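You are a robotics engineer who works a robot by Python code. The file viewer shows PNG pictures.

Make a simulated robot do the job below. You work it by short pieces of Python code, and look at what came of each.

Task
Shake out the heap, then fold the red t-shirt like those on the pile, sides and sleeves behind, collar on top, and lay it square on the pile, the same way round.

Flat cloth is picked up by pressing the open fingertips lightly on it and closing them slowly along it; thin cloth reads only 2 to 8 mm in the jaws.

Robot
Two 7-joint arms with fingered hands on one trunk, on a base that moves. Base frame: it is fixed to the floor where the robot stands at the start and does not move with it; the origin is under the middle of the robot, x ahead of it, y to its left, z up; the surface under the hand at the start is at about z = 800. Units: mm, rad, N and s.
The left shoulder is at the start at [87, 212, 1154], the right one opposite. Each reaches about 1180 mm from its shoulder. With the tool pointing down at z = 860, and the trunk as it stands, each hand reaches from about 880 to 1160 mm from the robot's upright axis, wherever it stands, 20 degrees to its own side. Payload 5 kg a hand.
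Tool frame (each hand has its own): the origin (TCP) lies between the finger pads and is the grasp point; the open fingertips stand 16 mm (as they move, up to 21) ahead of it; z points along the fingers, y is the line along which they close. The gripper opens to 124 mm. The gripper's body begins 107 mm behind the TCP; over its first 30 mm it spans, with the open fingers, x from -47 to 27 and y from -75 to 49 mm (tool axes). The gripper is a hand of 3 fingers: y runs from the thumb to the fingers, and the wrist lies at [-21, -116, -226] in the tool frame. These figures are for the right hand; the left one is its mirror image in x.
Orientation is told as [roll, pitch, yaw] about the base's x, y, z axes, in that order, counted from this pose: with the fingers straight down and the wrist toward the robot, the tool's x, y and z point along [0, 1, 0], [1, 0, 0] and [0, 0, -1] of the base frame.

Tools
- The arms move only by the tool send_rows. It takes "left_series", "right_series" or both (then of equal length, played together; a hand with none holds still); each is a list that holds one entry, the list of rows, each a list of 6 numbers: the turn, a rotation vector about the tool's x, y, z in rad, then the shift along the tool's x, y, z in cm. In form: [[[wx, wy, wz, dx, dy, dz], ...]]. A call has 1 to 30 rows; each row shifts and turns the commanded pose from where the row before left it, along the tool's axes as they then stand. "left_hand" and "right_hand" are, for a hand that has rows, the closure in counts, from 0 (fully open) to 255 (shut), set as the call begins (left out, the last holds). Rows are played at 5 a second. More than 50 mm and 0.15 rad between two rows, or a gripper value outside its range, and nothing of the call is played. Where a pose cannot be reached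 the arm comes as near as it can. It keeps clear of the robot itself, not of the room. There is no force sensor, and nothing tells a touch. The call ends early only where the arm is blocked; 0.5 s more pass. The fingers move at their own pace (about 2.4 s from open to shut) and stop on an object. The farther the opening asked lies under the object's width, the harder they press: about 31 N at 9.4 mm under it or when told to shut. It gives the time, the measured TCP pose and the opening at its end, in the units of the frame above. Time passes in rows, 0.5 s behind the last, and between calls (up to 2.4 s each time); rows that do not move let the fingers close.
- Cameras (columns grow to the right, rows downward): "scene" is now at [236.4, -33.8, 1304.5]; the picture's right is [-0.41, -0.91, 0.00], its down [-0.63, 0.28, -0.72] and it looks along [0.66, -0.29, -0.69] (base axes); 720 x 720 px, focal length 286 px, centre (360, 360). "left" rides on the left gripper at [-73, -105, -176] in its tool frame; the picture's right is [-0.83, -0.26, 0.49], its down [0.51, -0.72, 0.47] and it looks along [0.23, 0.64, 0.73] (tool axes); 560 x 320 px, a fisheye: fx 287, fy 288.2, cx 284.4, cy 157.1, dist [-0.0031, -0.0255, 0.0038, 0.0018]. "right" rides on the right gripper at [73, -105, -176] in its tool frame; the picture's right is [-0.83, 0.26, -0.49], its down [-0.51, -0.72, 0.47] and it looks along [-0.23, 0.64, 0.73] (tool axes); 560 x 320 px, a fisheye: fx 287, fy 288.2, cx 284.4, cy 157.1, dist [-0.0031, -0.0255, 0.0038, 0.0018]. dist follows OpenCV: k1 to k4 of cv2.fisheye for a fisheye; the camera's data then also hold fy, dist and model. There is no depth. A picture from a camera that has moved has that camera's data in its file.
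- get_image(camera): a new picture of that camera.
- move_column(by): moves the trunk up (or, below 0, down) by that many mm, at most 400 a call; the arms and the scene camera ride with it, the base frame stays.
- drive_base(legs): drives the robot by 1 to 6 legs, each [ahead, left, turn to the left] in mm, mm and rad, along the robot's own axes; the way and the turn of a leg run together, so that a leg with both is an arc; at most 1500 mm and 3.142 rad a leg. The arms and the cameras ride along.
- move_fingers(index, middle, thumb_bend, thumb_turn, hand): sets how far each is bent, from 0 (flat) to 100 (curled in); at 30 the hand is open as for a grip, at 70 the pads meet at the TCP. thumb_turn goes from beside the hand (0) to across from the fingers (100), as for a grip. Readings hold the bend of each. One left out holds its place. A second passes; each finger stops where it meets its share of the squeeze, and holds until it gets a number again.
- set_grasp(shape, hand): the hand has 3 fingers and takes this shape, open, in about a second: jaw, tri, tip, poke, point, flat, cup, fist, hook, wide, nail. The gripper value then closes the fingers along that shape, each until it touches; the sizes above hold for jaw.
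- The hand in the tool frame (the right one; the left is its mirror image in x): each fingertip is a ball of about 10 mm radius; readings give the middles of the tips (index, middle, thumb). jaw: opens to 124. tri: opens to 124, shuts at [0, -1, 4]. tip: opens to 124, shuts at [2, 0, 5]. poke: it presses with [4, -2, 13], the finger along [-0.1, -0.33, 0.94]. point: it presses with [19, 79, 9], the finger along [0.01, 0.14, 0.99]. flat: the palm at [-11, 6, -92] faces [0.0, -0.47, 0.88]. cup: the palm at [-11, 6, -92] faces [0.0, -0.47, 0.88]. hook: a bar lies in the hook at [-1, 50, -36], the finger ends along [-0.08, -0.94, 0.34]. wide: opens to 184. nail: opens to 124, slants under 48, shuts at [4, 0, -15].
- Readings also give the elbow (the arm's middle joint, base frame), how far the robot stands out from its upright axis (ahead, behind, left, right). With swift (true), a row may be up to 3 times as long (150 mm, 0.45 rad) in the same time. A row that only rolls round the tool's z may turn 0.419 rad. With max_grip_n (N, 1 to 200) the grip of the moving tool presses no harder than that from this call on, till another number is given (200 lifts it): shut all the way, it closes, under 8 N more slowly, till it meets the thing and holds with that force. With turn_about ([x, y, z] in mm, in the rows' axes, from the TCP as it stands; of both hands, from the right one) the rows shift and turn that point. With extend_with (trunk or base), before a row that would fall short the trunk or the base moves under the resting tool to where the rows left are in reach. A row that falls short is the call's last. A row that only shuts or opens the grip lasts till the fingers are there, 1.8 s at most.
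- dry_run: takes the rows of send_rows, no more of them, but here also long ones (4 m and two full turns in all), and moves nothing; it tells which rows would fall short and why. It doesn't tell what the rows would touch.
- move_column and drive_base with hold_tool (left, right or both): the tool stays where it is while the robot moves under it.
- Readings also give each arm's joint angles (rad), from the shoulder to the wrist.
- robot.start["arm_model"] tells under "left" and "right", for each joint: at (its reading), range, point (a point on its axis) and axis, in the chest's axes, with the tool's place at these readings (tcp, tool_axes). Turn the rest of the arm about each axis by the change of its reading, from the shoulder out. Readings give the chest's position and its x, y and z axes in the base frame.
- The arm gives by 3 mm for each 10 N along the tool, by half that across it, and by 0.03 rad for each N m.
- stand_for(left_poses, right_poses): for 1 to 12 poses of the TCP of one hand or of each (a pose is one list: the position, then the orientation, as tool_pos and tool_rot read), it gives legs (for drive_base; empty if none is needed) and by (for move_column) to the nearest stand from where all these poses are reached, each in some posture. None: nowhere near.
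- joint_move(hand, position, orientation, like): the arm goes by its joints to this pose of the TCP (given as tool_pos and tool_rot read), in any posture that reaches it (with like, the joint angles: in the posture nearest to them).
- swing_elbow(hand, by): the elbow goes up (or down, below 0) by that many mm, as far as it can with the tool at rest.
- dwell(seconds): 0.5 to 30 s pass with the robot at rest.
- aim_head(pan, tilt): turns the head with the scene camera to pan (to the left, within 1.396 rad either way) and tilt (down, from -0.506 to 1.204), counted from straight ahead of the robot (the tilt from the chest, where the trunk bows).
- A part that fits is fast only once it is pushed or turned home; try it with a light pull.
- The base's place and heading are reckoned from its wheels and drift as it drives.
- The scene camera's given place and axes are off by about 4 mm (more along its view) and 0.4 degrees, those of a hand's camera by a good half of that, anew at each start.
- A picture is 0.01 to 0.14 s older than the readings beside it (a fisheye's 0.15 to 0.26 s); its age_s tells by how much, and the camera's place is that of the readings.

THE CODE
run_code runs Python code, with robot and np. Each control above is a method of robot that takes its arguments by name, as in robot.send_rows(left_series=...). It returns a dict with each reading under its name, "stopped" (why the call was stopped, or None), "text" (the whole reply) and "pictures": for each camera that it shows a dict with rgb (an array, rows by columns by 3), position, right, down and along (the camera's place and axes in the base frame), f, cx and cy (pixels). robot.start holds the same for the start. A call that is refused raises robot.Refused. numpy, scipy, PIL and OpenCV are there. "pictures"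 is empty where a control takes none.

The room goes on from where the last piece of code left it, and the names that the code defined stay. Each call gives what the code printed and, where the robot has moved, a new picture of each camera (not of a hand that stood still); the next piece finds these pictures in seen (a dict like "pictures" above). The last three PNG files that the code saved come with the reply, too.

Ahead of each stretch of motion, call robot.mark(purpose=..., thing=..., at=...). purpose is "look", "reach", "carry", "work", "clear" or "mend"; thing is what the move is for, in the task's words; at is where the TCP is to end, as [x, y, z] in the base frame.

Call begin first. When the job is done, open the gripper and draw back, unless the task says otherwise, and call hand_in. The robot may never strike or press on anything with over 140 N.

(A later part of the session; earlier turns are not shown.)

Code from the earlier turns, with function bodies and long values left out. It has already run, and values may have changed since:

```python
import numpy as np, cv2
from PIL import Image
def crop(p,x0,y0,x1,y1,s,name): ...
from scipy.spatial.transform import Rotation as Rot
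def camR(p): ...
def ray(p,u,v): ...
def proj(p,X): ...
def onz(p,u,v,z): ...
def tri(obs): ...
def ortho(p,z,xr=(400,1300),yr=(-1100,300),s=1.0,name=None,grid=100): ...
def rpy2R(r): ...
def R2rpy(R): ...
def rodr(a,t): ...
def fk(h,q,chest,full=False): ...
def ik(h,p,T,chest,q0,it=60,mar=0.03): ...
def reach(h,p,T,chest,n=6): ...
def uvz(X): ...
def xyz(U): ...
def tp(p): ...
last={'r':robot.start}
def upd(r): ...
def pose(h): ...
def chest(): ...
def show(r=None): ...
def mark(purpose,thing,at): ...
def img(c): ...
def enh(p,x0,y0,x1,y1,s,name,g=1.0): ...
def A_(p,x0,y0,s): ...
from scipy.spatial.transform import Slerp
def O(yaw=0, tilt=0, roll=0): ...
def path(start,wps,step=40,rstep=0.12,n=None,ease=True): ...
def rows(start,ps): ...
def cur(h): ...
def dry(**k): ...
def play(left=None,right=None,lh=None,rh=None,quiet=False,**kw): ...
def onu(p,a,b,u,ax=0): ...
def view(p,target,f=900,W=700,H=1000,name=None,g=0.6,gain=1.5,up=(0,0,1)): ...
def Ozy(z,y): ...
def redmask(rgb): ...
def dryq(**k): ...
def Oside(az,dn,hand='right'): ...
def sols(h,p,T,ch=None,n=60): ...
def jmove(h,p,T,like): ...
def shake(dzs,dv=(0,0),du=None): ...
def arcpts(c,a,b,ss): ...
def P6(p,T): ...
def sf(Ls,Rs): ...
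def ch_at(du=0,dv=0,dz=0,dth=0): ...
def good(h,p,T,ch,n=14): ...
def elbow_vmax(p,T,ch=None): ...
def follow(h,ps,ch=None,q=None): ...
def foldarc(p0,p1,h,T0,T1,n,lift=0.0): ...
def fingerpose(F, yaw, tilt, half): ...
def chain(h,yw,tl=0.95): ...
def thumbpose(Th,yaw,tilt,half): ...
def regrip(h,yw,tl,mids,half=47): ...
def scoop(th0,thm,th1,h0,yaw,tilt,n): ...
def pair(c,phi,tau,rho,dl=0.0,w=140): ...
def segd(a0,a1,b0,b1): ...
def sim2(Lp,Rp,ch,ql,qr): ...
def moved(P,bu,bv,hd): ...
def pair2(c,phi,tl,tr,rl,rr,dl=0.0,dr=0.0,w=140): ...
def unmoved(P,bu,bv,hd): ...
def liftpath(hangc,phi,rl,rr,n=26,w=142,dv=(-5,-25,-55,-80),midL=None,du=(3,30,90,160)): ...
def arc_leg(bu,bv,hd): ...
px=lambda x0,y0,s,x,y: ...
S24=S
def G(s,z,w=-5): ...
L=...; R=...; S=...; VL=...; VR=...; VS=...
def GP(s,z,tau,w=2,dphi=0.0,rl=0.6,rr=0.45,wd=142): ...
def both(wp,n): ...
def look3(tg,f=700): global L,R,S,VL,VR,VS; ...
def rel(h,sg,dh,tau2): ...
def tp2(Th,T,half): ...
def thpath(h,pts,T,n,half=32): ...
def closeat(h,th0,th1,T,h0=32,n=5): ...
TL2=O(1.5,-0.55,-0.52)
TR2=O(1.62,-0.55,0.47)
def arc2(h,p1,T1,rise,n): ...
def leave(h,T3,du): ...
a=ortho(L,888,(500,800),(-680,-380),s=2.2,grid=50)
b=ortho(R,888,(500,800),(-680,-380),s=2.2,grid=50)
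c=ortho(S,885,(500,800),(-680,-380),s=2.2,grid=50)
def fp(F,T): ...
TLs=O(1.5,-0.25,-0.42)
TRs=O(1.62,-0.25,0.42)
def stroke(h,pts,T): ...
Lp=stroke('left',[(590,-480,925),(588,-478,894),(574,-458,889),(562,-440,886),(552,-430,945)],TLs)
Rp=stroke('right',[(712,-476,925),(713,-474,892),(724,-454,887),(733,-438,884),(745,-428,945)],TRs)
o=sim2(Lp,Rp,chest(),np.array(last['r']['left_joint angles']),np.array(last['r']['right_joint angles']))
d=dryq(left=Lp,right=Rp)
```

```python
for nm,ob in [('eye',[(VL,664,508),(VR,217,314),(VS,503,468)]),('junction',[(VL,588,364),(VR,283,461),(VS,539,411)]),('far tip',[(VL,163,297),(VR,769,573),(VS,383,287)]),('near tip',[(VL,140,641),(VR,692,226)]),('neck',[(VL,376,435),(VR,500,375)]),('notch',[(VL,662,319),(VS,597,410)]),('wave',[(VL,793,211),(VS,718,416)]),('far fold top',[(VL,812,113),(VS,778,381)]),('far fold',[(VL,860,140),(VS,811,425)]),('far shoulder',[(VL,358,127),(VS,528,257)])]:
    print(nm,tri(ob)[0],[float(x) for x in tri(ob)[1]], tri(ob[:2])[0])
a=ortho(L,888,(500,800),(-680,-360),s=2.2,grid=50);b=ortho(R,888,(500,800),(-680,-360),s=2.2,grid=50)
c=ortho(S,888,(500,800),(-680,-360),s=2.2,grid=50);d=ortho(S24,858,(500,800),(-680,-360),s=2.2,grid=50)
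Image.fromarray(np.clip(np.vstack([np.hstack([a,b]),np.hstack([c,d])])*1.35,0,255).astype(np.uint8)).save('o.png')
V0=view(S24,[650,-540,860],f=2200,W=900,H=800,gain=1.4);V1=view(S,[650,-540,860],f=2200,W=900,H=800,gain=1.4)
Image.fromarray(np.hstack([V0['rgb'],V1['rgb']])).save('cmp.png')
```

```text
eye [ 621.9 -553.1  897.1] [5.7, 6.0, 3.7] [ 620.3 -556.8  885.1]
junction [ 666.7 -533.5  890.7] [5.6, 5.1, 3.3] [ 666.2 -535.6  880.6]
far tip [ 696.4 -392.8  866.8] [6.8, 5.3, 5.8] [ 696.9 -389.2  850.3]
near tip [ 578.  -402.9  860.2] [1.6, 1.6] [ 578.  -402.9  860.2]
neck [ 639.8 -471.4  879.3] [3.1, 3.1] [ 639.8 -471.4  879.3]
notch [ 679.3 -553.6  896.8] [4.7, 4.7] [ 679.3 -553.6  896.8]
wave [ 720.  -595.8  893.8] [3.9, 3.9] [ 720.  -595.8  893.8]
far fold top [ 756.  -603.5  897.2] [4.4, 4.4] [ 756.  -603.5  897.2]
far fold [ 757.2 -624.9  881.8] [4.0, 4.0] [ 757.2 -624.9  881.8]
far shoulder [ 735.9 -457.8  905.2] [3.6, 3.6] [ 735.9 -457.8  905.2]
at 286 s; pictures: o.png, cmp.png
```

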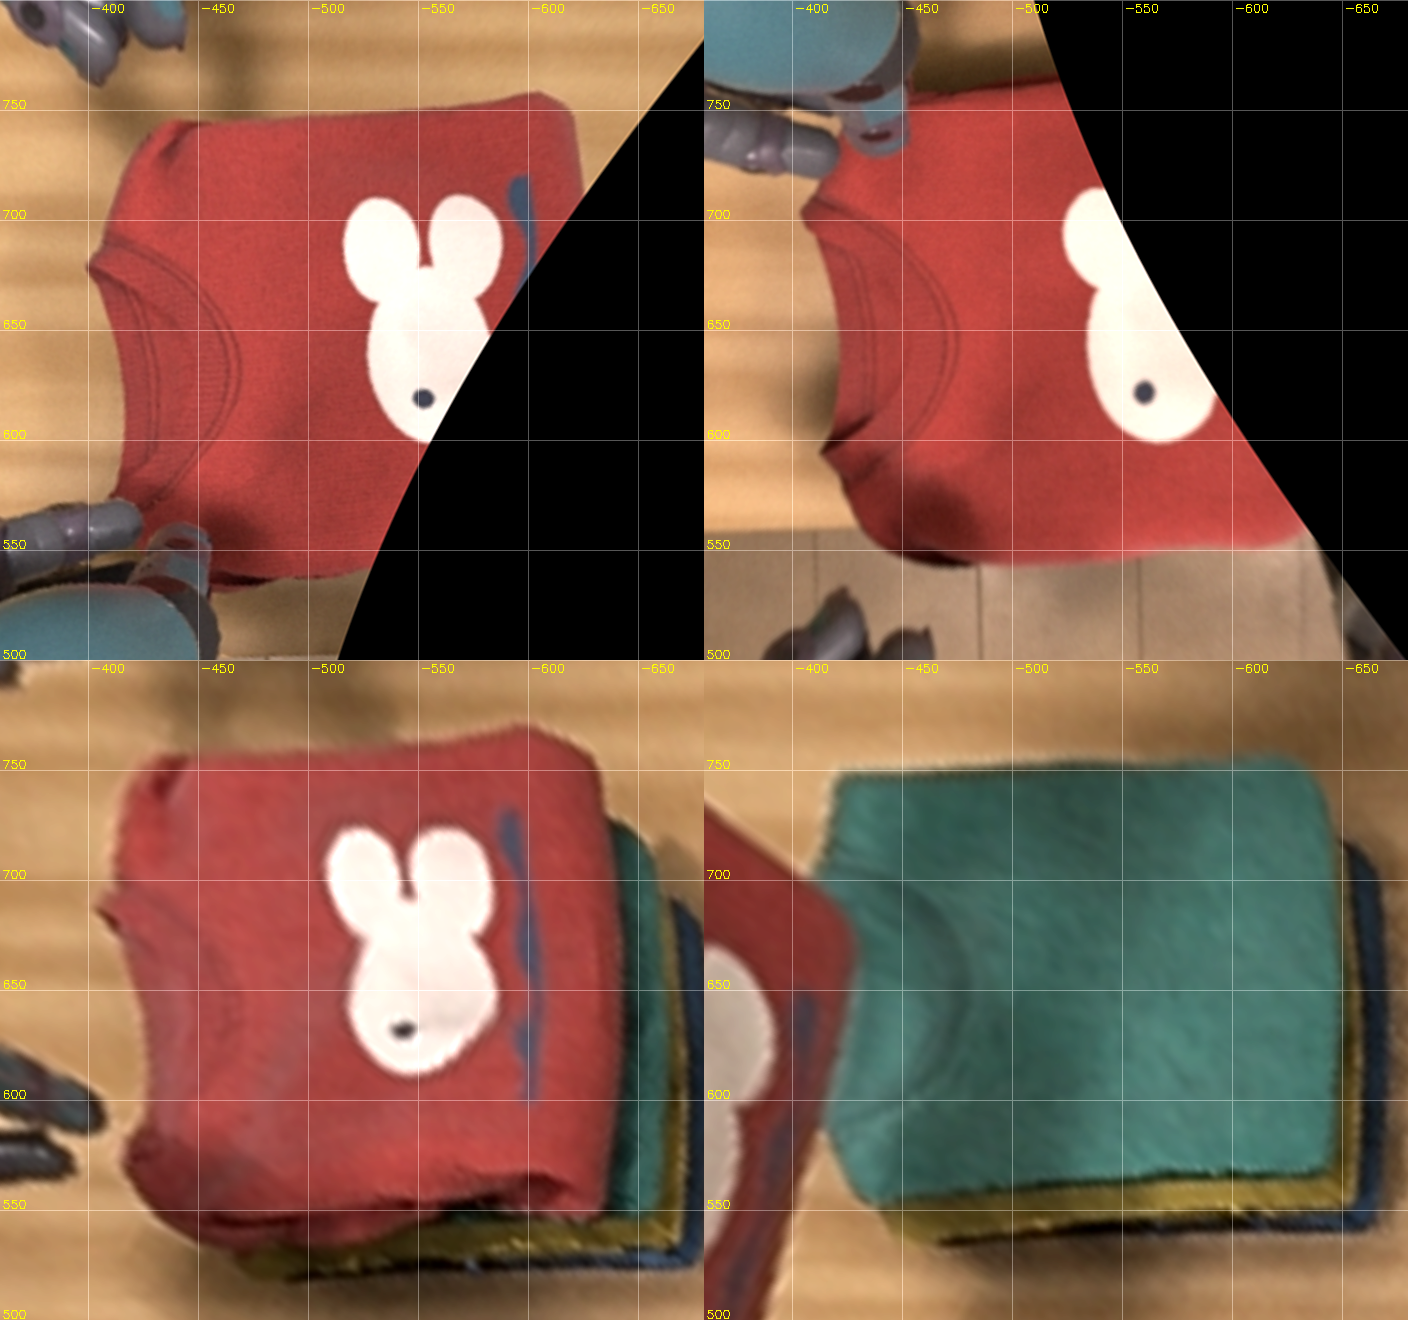

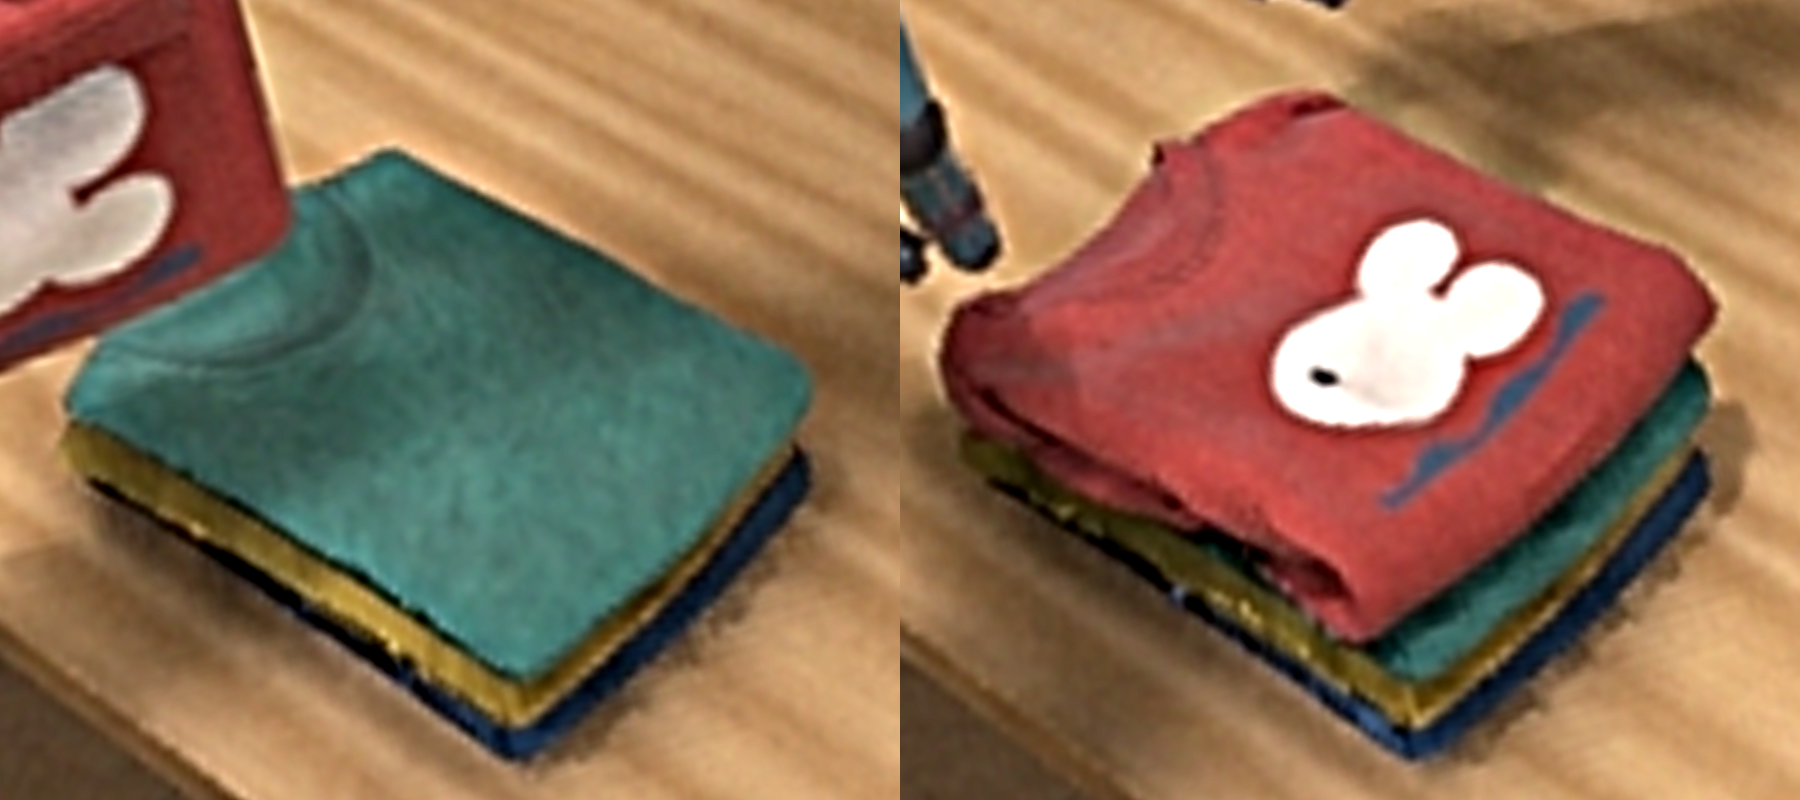

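```python
S26,L27,R27=S,L,R;VLp,VSp=VL,VS
mark('reach','red t-shirt',[640,-605,930])
r=upd(robot.set_grasp(shape='flat',hand='left'))
ft=np.array(r['left_fingertips']);print(ft,r['left_bend'])
nrm=np.array([0,-0.47,0.88]);nrm/=np.linalg.norm(nrm);palm=np.array([11,6,-92.]);fw=np.array([0,nrm[2],-nrm[1]])
print('normal dist',(ft-palm)@nrm,'along',(ft-palm)@fw)
S=img('scene');R=img('right');L=img('left')
VS=view(S,pose('left')[0]+[0,0,60],f=1100,W=900,H=800,name='s.png',gain=1.3)
VR=view(R,pose('left')[0]+[0,30,50],f=500,W=900,H=700,name='vr.png',gain=1.3)
```

```text
[[-15.6 116.3 -27.6]
 [ 17.  123.3 -14.5]
 [-58.   66.  -56.9]] [1.0, 5.0, 32.0, 9.0]
normal dist [ 4.84239303 13.09982084  2.69433915] along [127.63228913 139.97833652  69.46042425]
at 287 s; pictures: scene, left, s.png, vr.png
```

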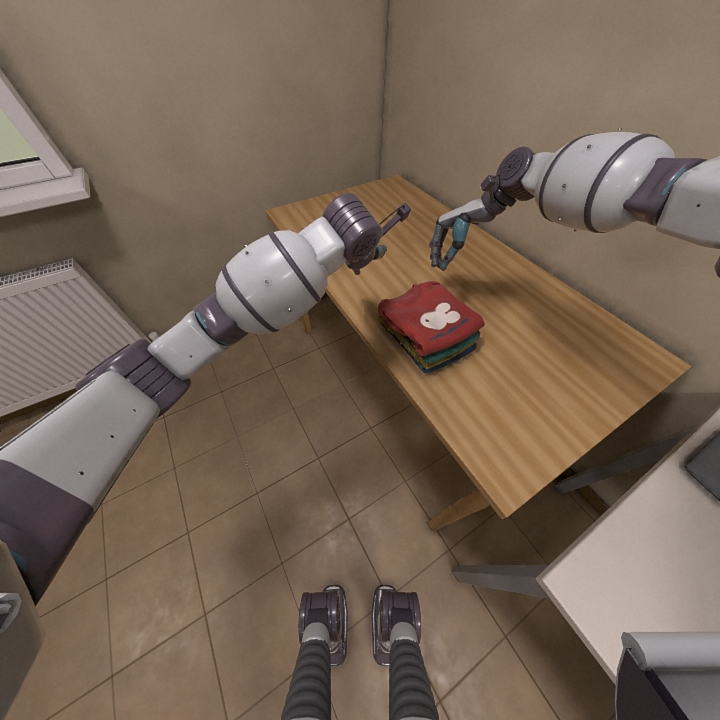

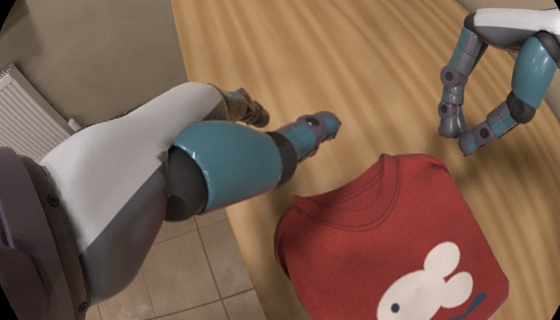

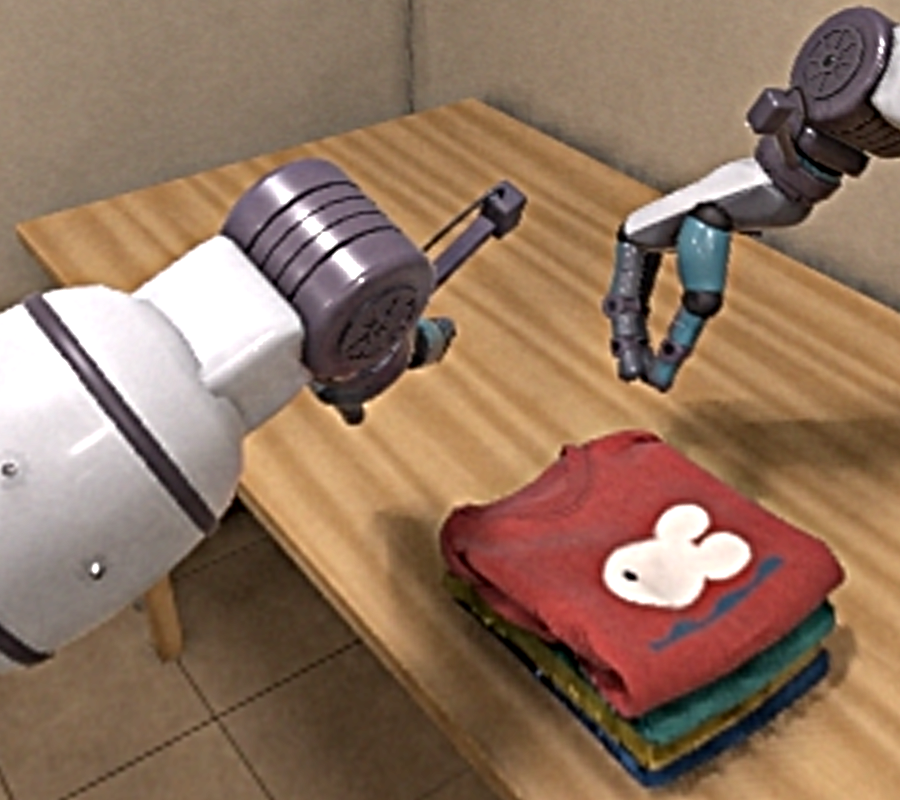

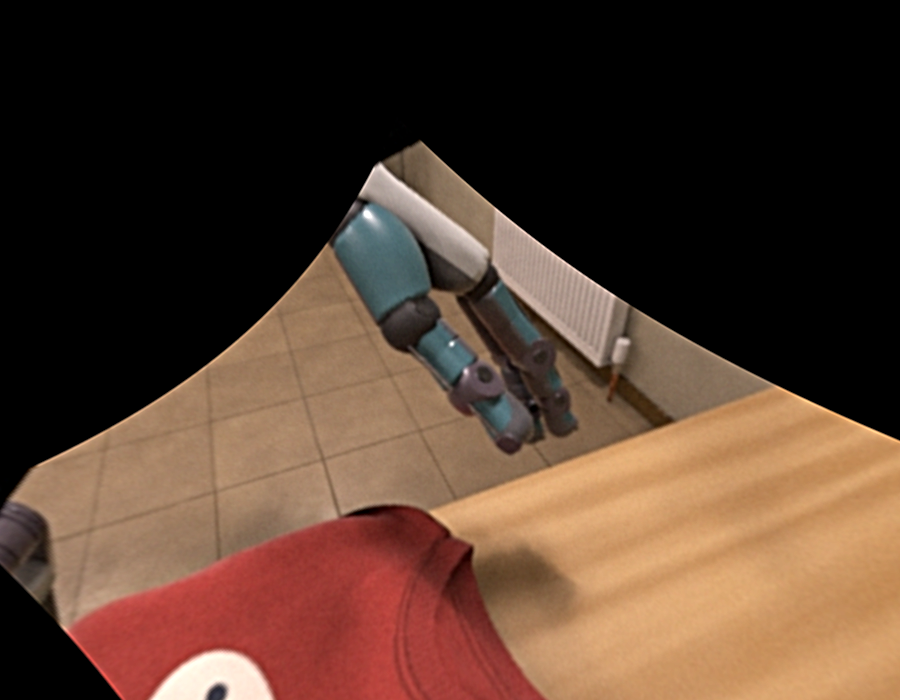

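```python
def palmpose(P,T): return np.array(P,float)-T@palm,T
def palmpath(wps,n,step=35):
    p,T=cur('left');ps=path((p+T@palm,T),[(np.array(P,float),R_) for P,R_ in wps],n=n,step=step)
    return [palmpose(P,R_) for P,R_ in ps]
TP=O(0.06,0.55,0.0)
p,T=cur('left');print('palm now',(p+T@palm).round())
Tm=Slerp([0,1],Rot.from_matrix([T,TP]))(0.55).as_matrix()
Lp=palmpath([((555,-520,1005),Tm),((607,-586,925),TP)],20)
Rp=path(cur('right'),[(np.array([790,-480,1020.]),O(1.6,-0.15,0.4)),(np.array([810,-740,1060.]),O(1.5,0.1,0.3))],n=12)
Rp2=Rp+[Rp[-1]]*8
o=sim2(Lp,Rp2,chest(),np.array(last['r']['left_joint angles']),np.array(last['r']['right_joint angles']))
for (a,Ta),(b,Tb),x in zip(Lp,Rp2,o):
    W=a+ft@Ta.T;print(W[1].round(),'minz',W[:,2].min().round(),'d',np.linalg.norm(W-b,axis=1).min().round(),x['ql'].round(2),x['El'].round(),x['Wl'].round(),x['qr'].round(1),round(x['e'],3),round(x['cam']))
print(dryq(left=Lp,right=Rp2))
```

```text
palm now [ 504. -411. 1028.]
[ 546. -325.  932.] minz 932.0 d 190.0 [ 1.28  0.41 -0.98  1.77  0.58 -1.5   1.59] [   9. -528. 1035.] [ 431. -506. 1168.] [ 2.   0.7 -1.9  1.1  2.2 -1.  -0.2] 0.0 232
[ 556. -333.  935.] minz 935.0 d 194.0 [ 1.27  0.41 -1.    1.79  0.56 -1.47  1.56] [   4. -529. 1034.] [ 428. -516. 1163.] [ 2.   0.7 -1.9  1.1  2.2 -1.  -0.2] 0.0 252
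[ 566. -341.  939.] minz 939.0 d 198.0 [ 1.27  0.42 -1.02  1.82  0.54 -1.43  1.53] [   0. -529. 1033.] [ 425. -526. 1157.] [ 2.   0.8 -1.9  1.2  2.2 -1.  -0.2] 0.0 269
[ 577. -351.  943.] minz 943.0 d 199.0 [ 1.26  0.43 -1.04  1.84  0.52 -1.39  1.49] [  -4. -530. 1031.] [ 423. -536. 1151.] [ 2.   0.8 -1.9  1.2  2.2 -0.9 -0.2] 0.0 279
[ 589. -361.  946.] minz 946.0 d 201.0 [ 1.26  0.44 -1.06  1.85  0.5  -1.34  1.45] [  -8. -531. 1030.] [ 420. -546. 1144.] [ 2.1  0.9 -1.9  1.3  2.2 -0.9 -0.2] 0.0 289
[ 601. -372.  950.] minz 950.0 d 204.0 [ 1.25  0.44 -1.08  1.87  0.48 -1.29  1.41] [ -12. -531. 1028.] [ 418. -555. 1136.] [ 2.1  1.  -1.9  1.4  2.1 -0.9 -0.2] 0.0 299
[ 613. -385.  953.] minz 953.0 d 209.0 [ 1.25  0.45 -1.1   1.88  0.45 -1.24  1.37] [ -15. -532. 1027.] [ 415. -563. 1128.] [ 2.1  1.1 -1.9  1.5  2.1 -0.8 -0.2] 0.0 312
[ 627. -398.  956.] minz 956.0 d 215.0 [ 1.24  0.46 -1.12  1.89  0.43 -1.18  1.32] [ -19. -533. 1026.] [ 413. -571. 1119.] [ 2.1  1.2 -1.9  1.6  2.1 -0.8 -0.2] 0.0 326
[ 640. -413.  959.] minz 959.0 d 222.0 [ 1.24  0.46 -1.15  1.9   0.4  -1.12  1.27] [ -21. -533. 1025.] [ 411. -577. 1109.] [ 2.1  1.3 -1.9  1.7  2.  -0.8 -0.2] 0.0 342
[ 653. -428.  962.] minz 962.0 d 230.0 [ 1.24  0.47 -1.17  1.9   0.38 -1.05  1.22] [ -24. -533. 1025.] [ 410. -582. 1099.] [ 2.2  1.3 -1.9  1.7  2.  -0.8 -0.2] 0.0 359
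[ 666. -443.  964.] minz 964.0 d 238.0 [ 1.24  0.47 -1.2   1.9   0.36 -0.99  1.17] [ -25. -533. 1025.] [ 410. -587. 1089.] [ 2.2  1.4 -1.9  1.8  2.  -0.8 -0.2] 0.0 377
[ 678. -459.  964.] minz 964.0 d 248.0 [ 1.25  0.48 -1.23  1.89  0.35 -0.92  1.12] [ -26. -533. 1026.] [ 410. -589. 1078.] [ 2.2  1.5 -1.9  1.9  2.  -0.8 -0.2] 0.0 397
[ 690. -475.  962.] minz 962.0 d 235.0 [ 1.25  0.48 -1.25  1.88  0.33 -0.84  1.07] [ -26. -533. 1026.] [ 411. -591. 1066.] [ 2.2  1.5 -1.9  1.9  2.  -0.8 -0.2] 0.0 403
[ 700. -491.  959.] minz 959.0 d 224.0 [ 1.25  0.48 -1.28  1.86  0.32 -0.77  1.02] [ -25. -532. 1026.] [ 413. -592. 1052.] [ 2.2  1.5 -1.9  1.9  2.  -0.8 -0.2] 0.0 411
[ 710. -506.  954.] minz 954.0 d 216.0 [ 1.26  0.47 -1.31  1.84  0.31 -0.7   0.97] [ -24. -532. 1027.] [ 415. -592. 1039.] [ 2.2  1.5 -1.9  1.9  2.  -0.8 -0.2] 0.0 420
[ 719. -520.  948.] minz 948.0 d 210.0 [ 1.26  0.47 -1.34  1.82  0.3  -0.63  0.92] [ -21. -531. 1028.] [ 418. -592. 1025.] [ 2.2  1.5 -1.9  1.9  2.  -0.8 -0.2] 0.0 429
[ 727. -534.  942.] minz 942.0 d 206.0 [ 1.27  0.46 -1.37  1.79  0.29 -0.57  0.88] [ -17. -531. 1029.] [ 421. -591. 1012.] [ 2.2  1.5 -1.9  1.9  2.  -0.8 -0.2] 0.0 439
[ 734. -547.  935.] minz 935.0 d 205.0 [ 1.28  0.46 -1.4   1.76  0.28 -0.5   0.84] [ -13. -530. 1031.] [ 425. -590.  999.] [ 2.2  1.5 -1.9  1.9  2.  -0.8 -0.2] 0.0 449
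[ 741. -559.  928.] minz 928.0 d 205.0 [ 1.29  0.45 -1.43  1.73  0.28 -0.44  0.8 ] [  -8. -528. 1033.] [ 429. -588.  987.] [ 2.2  1.5 -1.9  1.9  2.  -0.8 -0.2] 0.0 459
[ 747. -572.  920.] minz 920.0 d 203.0 [ 1.31  0.44 -1.46  1.7   0.27 -0.38  0.77] [  -2. -527. 1036.] [ 433. -586.  975.] [ 2.2  1.5 -1.9  1.9  2.  -0.8 -0.2] 0.0 469
every row is in reach
at 287 s; pictures: scene
```

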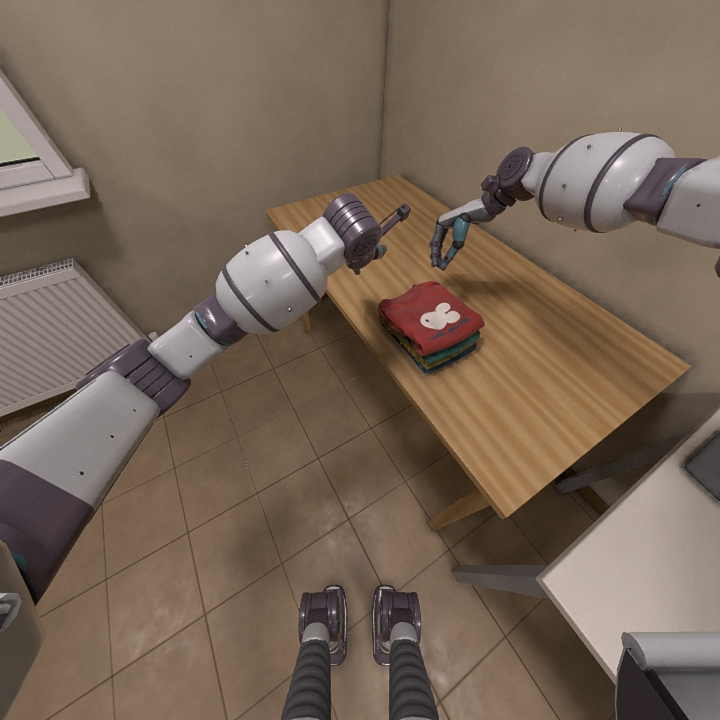

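```python
Lp=palmpath([((555,-520,1005),Tm),((607,-586,927),TP)],19)+[palmpose((607,-586-0.6*k,z),TP) for k,z in enumerate((916,906,898,893,890,890))]
d=dryq(left=Lp,right=Rp+[Rp[-1]]*13);print(d)
if 'every row' in d:
    mark('work','red t-shirt',Lp[-1][0])
    r=play(left=Lp,right=Rp,rh=60);print(Lp[-1][0].round(1),r['left_bend'],r['left_fingertips'])
    S=img('scene');R=img('right');L=img('left')
    VS=view(S,[650,-560,880],f=1700,W=900,H=800,name='s.png',gain=1.3)
    VR=view(R,[650,-560,880],f=800,W=900,H=700,name='vr.png',gain=1.4)
```

```text
every row is in reach
t 292.9 stopped None base [-127.2, -1078.9, 0.822] trunk [-488.0, 76.0]
left [ 650.9 -598.3  809.3] [ 0.002 -0.55   0.058] w 0.0 elbow [  -0. -542. 1015.] q [1.251, 0.419, -1.452, 1.653, 0.234, -0.342, 0.754]
right [ 809.9 -740.6 1059.9] [ 0.3   -0.103  1.501] w 95.8 elbow [  784. -1311.  1301.] q [2.133, 1.51, -1.862, 1.868, 1.988, -0.766, -0.204]
[ 650.6 -597.4  808.4] [0.0, 0.0, 71.0, 0.0] [[-16.7, 118.9, -30.7], [14.7, 131.3, -23.5], [-51.1, 68.0, -58.5]]
at 293 s; pictures: scene, right, left, s.png, vr.png
```

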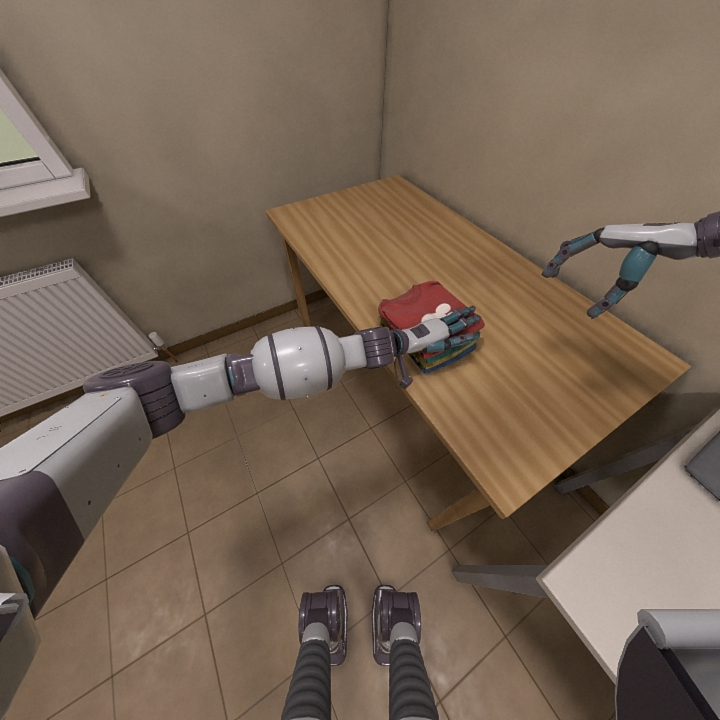

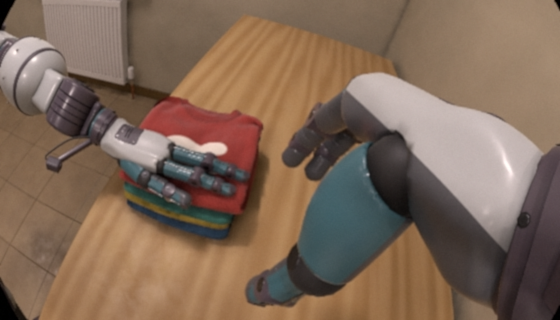

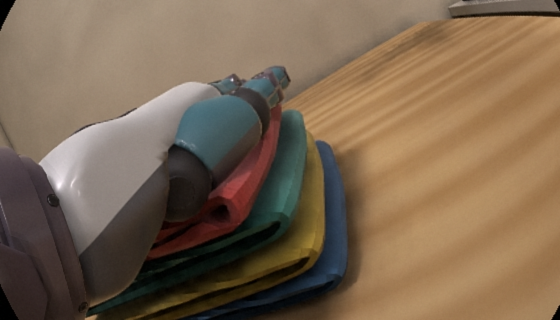

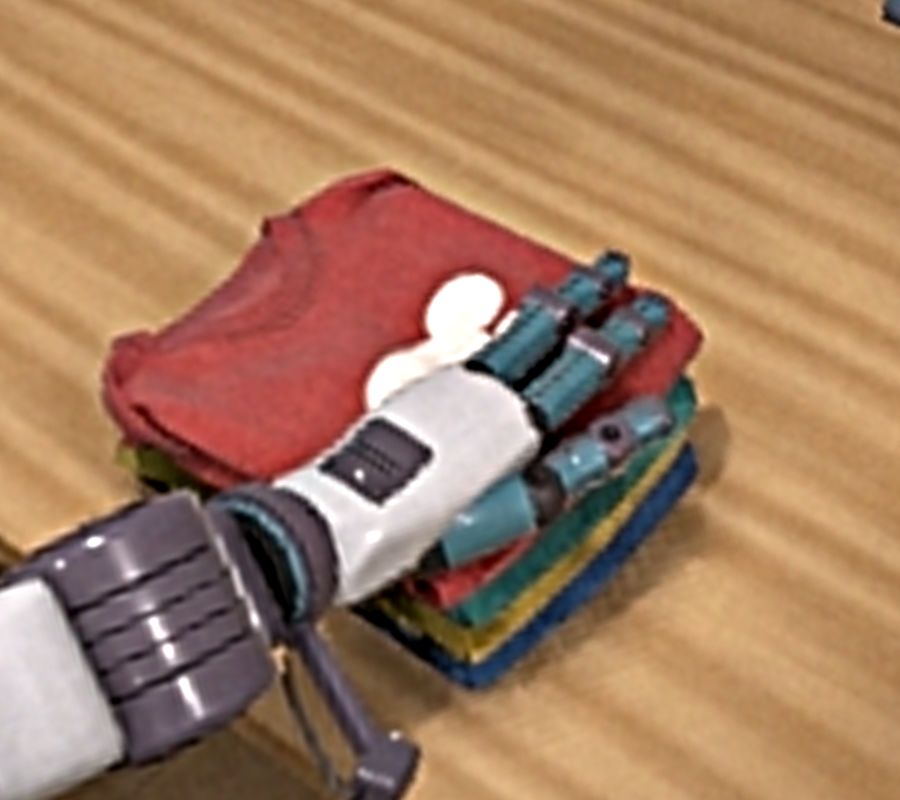

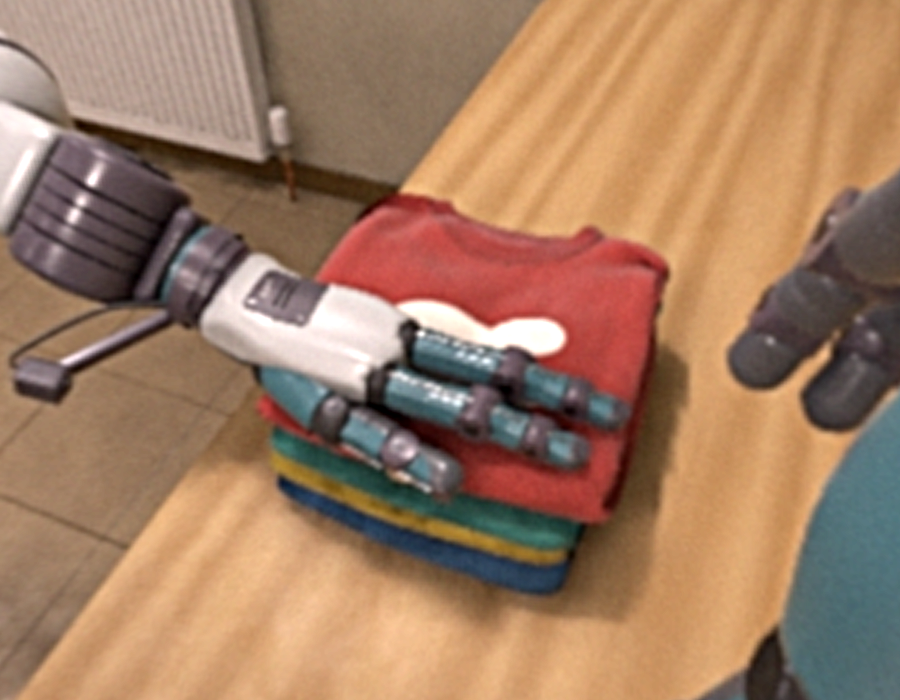

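```python
TP2=O(0.06,0.46,0.0);TP3=O(0.06,0.48,0.0)
Lp=palmpath([((607,-589,887),TP2)],3);Lp+=[Lp[-1]]
def pp(P0,T0,wps,n): return [palmpose(P,R_) for P,R_ in path((np.array(P0,float),T0),[(np.array(P,float),R_) for P,R_ in wps],n=n,step=25)]
Lp+=pp((607,-589,887),TP2,[((607,-586,915),TP2),((604,-530,935),TP3),((600,-468,915),TP3),((600,-466,888),TP3)],13)
Lp+=[Lp[-1]]*2
Lp+=pp((600,-466,888),TP3,[((599,-466,920),TP3),((540,-470,990),O(0.2,0.45,0)),((450,-470,1030),O(0.4,0.4,0))],11)
d=dryq(left=Lp);print(len(Lp),d)
if 'every row' in d:
    mark('work','red t-shirt',Lp[17][0])
    r=play(left=Lp[:19],quiet=True);print(pose('left')[0].round(1),Lp[18][0].round(1))
    mark('clear','red t-shirt',Lp[-1][0])
    r=play(left=Lp[19:])
    S=img('scene');R=img('right');L=img('left')
    VS=view(S,[650,-540,860],f=2200,W=900,H=800,name='s.png',gain=1.4)
    VR=view(R,[650,-540,880],f=1100,W=900,H=700,name='vr.png',gain=1.4)
    VL=view(L,[650,-540,870],f=900,W=900,H=700,name='vl.png',gain=1.4)
```

```text
30 every row is in reach
[ 638.2 -476.   806.7] [ 637.8 -474.8  803.6]
t 299.8 stopped None base [-127.2, -1078.9, 0.822] trunk [-488.0, 76.0]
left [ 483.  -469.2  944.3] [ 0.003 -0.405  0.398] w 0.0 elbow [-145. -488. 1142.] q [1.485, 0.791, -1.454, 2.021, 0.398, -0.712, 0.956]
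right [ 810.1 -740.4 1059.7] [ 0.3   -0.103  1.501] w 95.8 elbow [  784. -1311.  1300.] q [2.135, 1.511, -1.859, 1.869, 1.986, -0.768, -0.202]
at 300 s; pictures: scene, left, s.png, vr.png, vl.png
```

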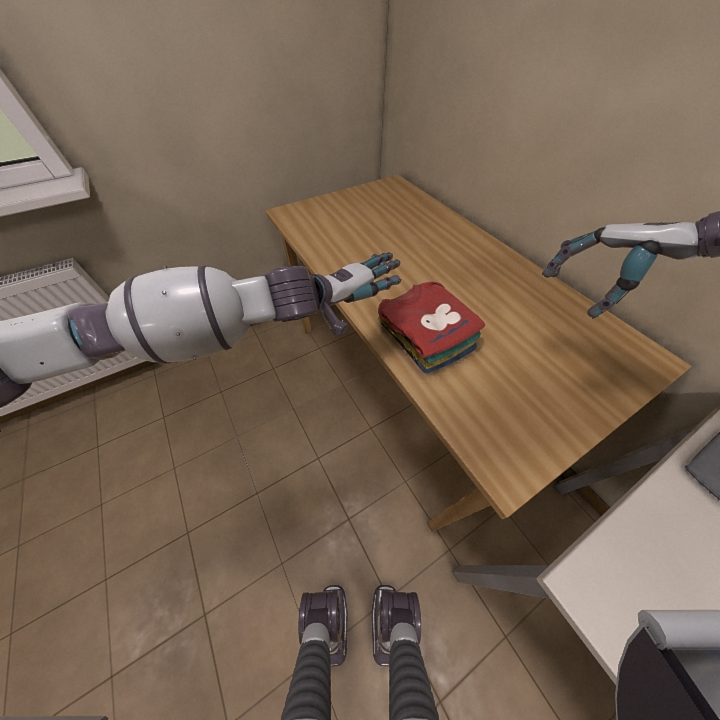

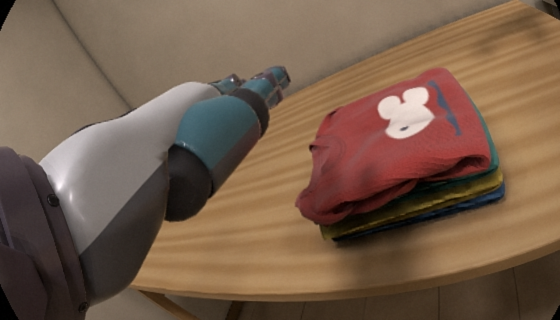

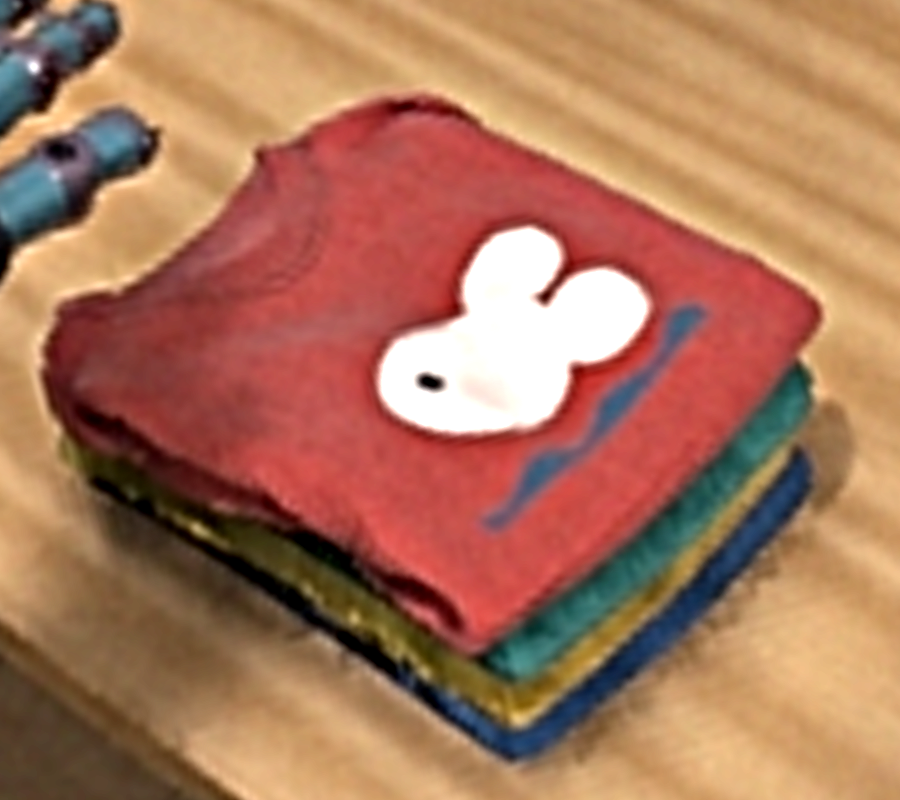

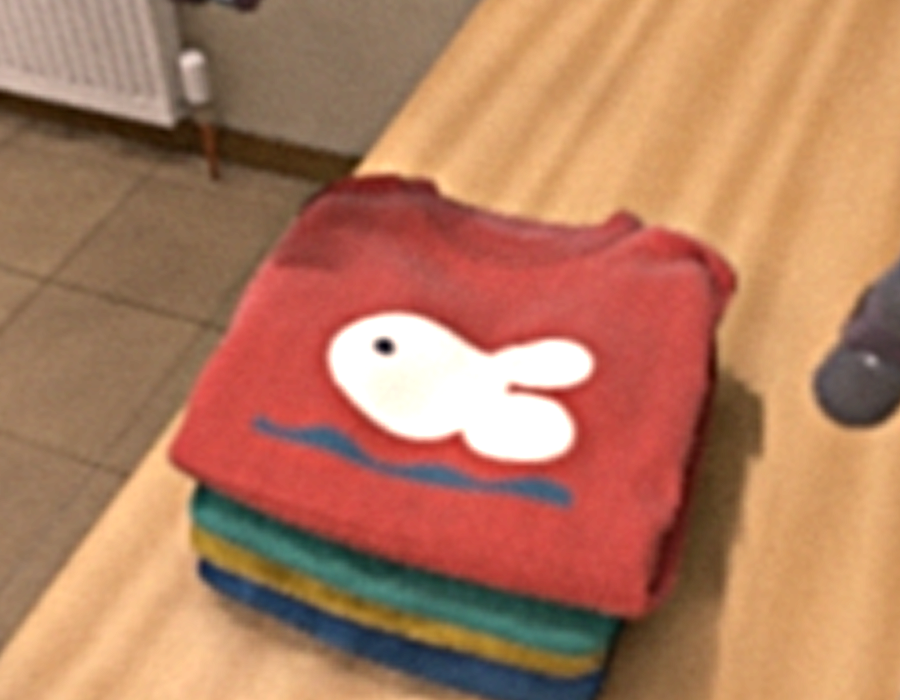

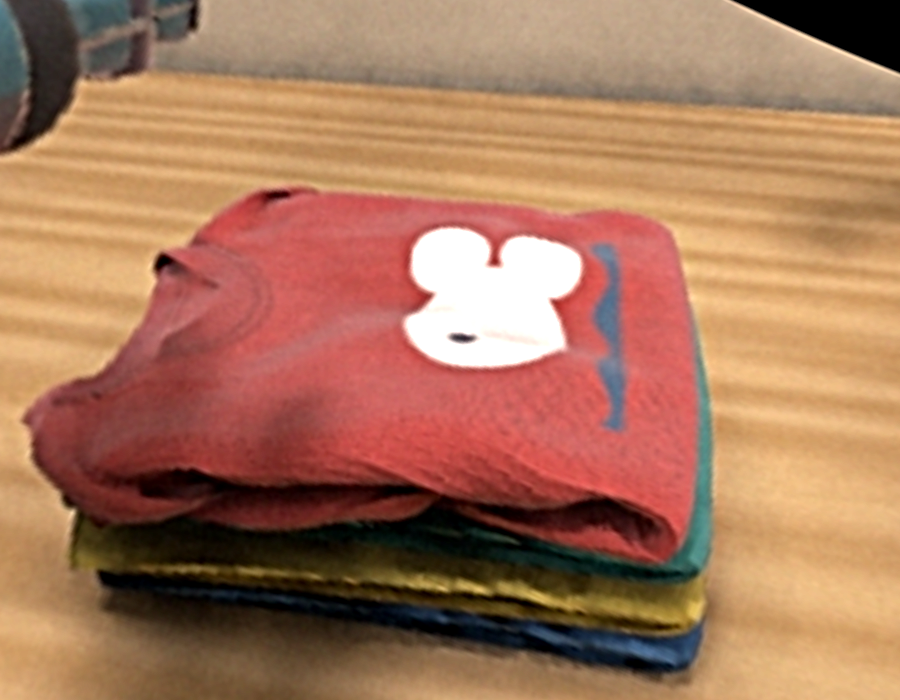

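```python
mark('clear','red t-shirt',pose('left')[0])
r=upd(robot.set_grasp(shape='jaw',hand='left'));print(r['left_width'],r['right_width'],r['left_fingertips'])
for nm,ob in [('eye',[(VL,461,338),(VR,384,346),(VS,430,382)]),('near fold',[(VL,672,556),(VR,171,458),(VS,476,648)]),('far fold',[(VL,672,228),(VR,645,610),(VS,820,315)]),('far tip',[(VL,156,262),(VR,622,212),(VS,258,152)]),('near tip',[(VL,52,390),(VR,434,185)]),('green near fold',[(VL,700,572),(VR,192,515),(VS,512,675)])]:
    print(nm,tri(ob)[0],[float(x) for x in tri(ob)[1]])
S=img('scene');R=img('right');L=img('left')
c=ortho(S,884,(500,800),(-680,-360),s=2.2,grid=50);d=ortho(S24,858,(500,800),(-680,-360),s=2.2,grid=50)
Image.fromarray(np.clip(np.hstack([c,d])*1.35,0,255).astype(np.uint8)).save('o.png')
```

```text
117.7 95.8 [[-8.8, 73.7, 2.3], [15.6, 74.5, 4.3], [-11.8, -63.2, 5.5]]
eye [ 626.2 -551.7  890.8] [2.7, 5.4, 3.1]
near fold [ 560.1 -629.5  867. ] [2.5, 4.3, 3.2]
far fold [ 767.6 -626.6  873.2] [3.7, 5.0, 2.2]
far tip [ 692.7 -395.4  871.1] [3.1, 4.4, 3.8]
near tip [ 588.1 -408.7  869.7] [5.2, 5.2]
green near fold [ 572.6 -639.2  847.8] [1.1, 5.6, 4.5]
at 301 s; pictures: scene, left, o.png
```

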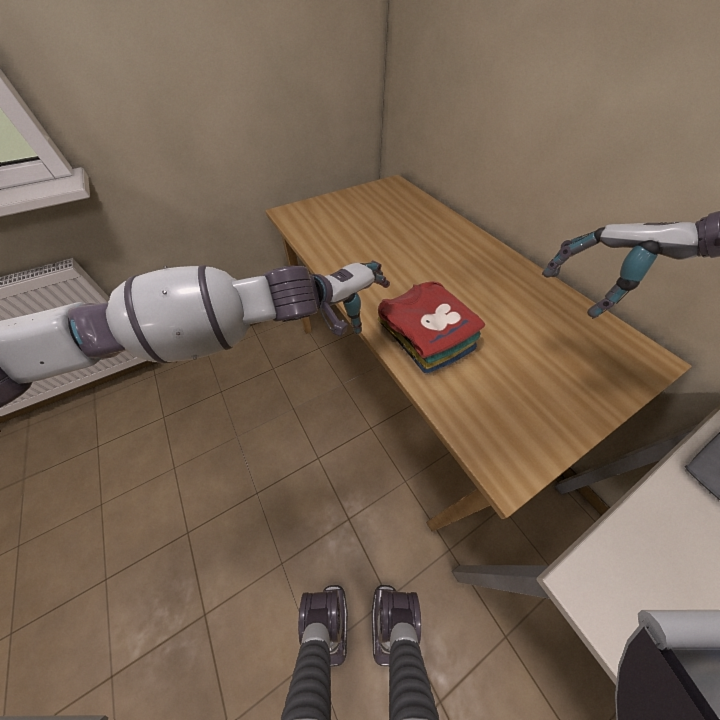

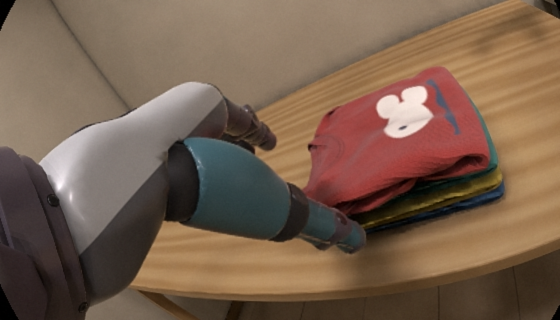

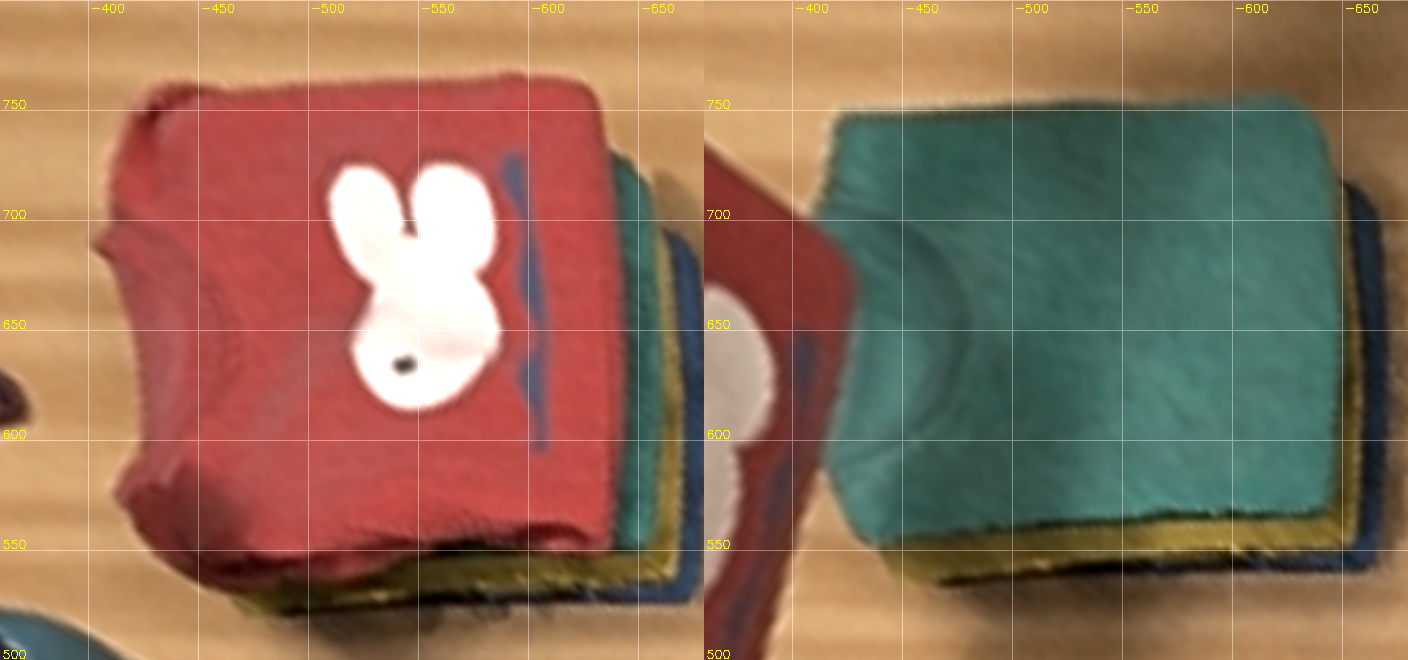

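```python
p,T=cur('left');Lp=path((p,T),[(p+[-70,0,70],O(0.55,0.4,0))],n=5)
d=dryq(left=Lp);print(d)
if 'every row' in d:
    mark('clear','red t-shirt',Lp[-1][0]);r=play(left=Lp)
    S=img('scene');VS=view(S,[650,-540,860],f=2200,W=900,H=800,name='s.png',gain=1.4)
```

```text
every row is in reach
t 302.9 stopped None base [-127.2, -1078.9, 0.822] trunk [-488.0, 76.0]
left [ 412.8 -469.7 1013.9] [ 0.005 -0.403  0.545] w 121.4 elbow [-205. -497. 1175.] q [1.517, 0.929, -1.384, 2.22, 0.419, -0.904, 1.052]
right [ 810.  -740.5 1059.9] [ 0.3   -0.103  1.501] w 95.8 elbow [  784. -1311.  1301.] q [2.133, 1.51, -1.861, 1.868, 1.988, -0.766, -0.204]
at 303 s; pictures: scene, left, s.png
```

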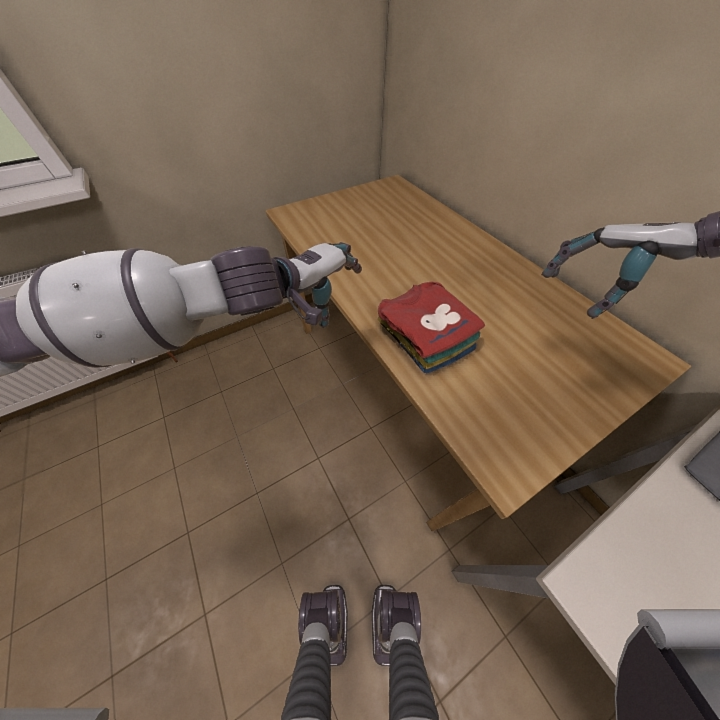

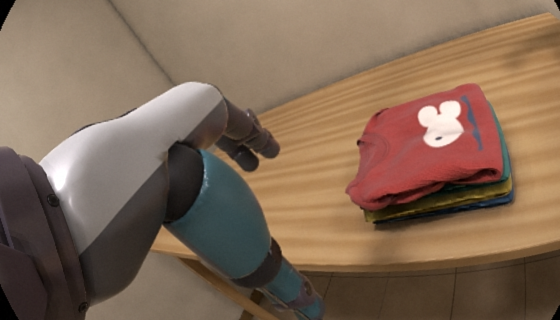

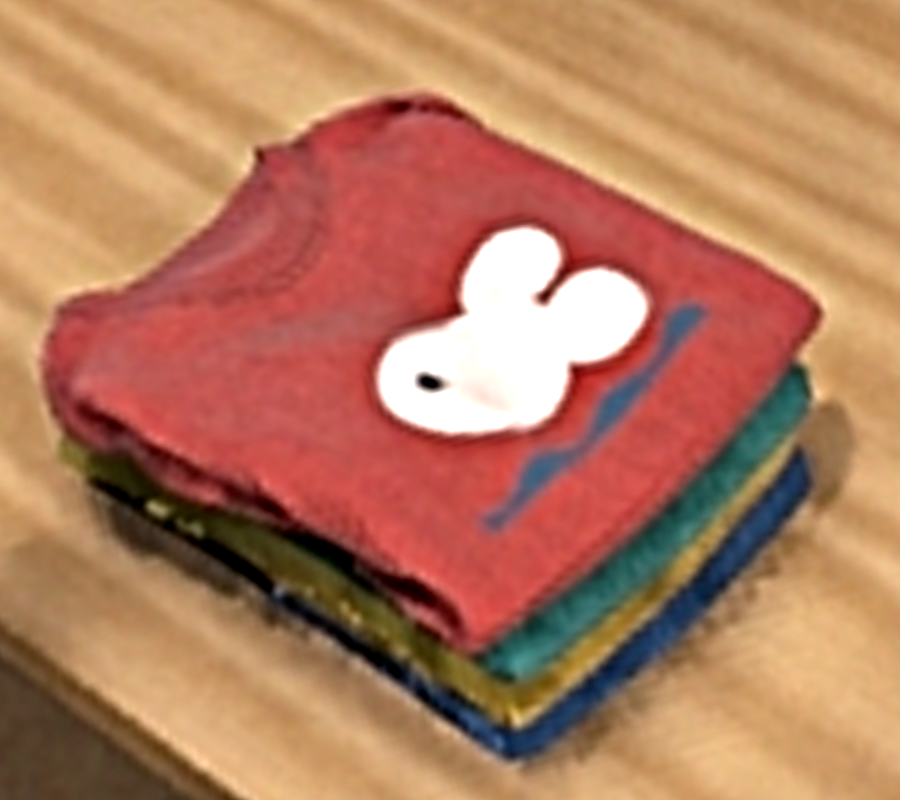

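Request:
hand_in()

```text
Handed in.
```

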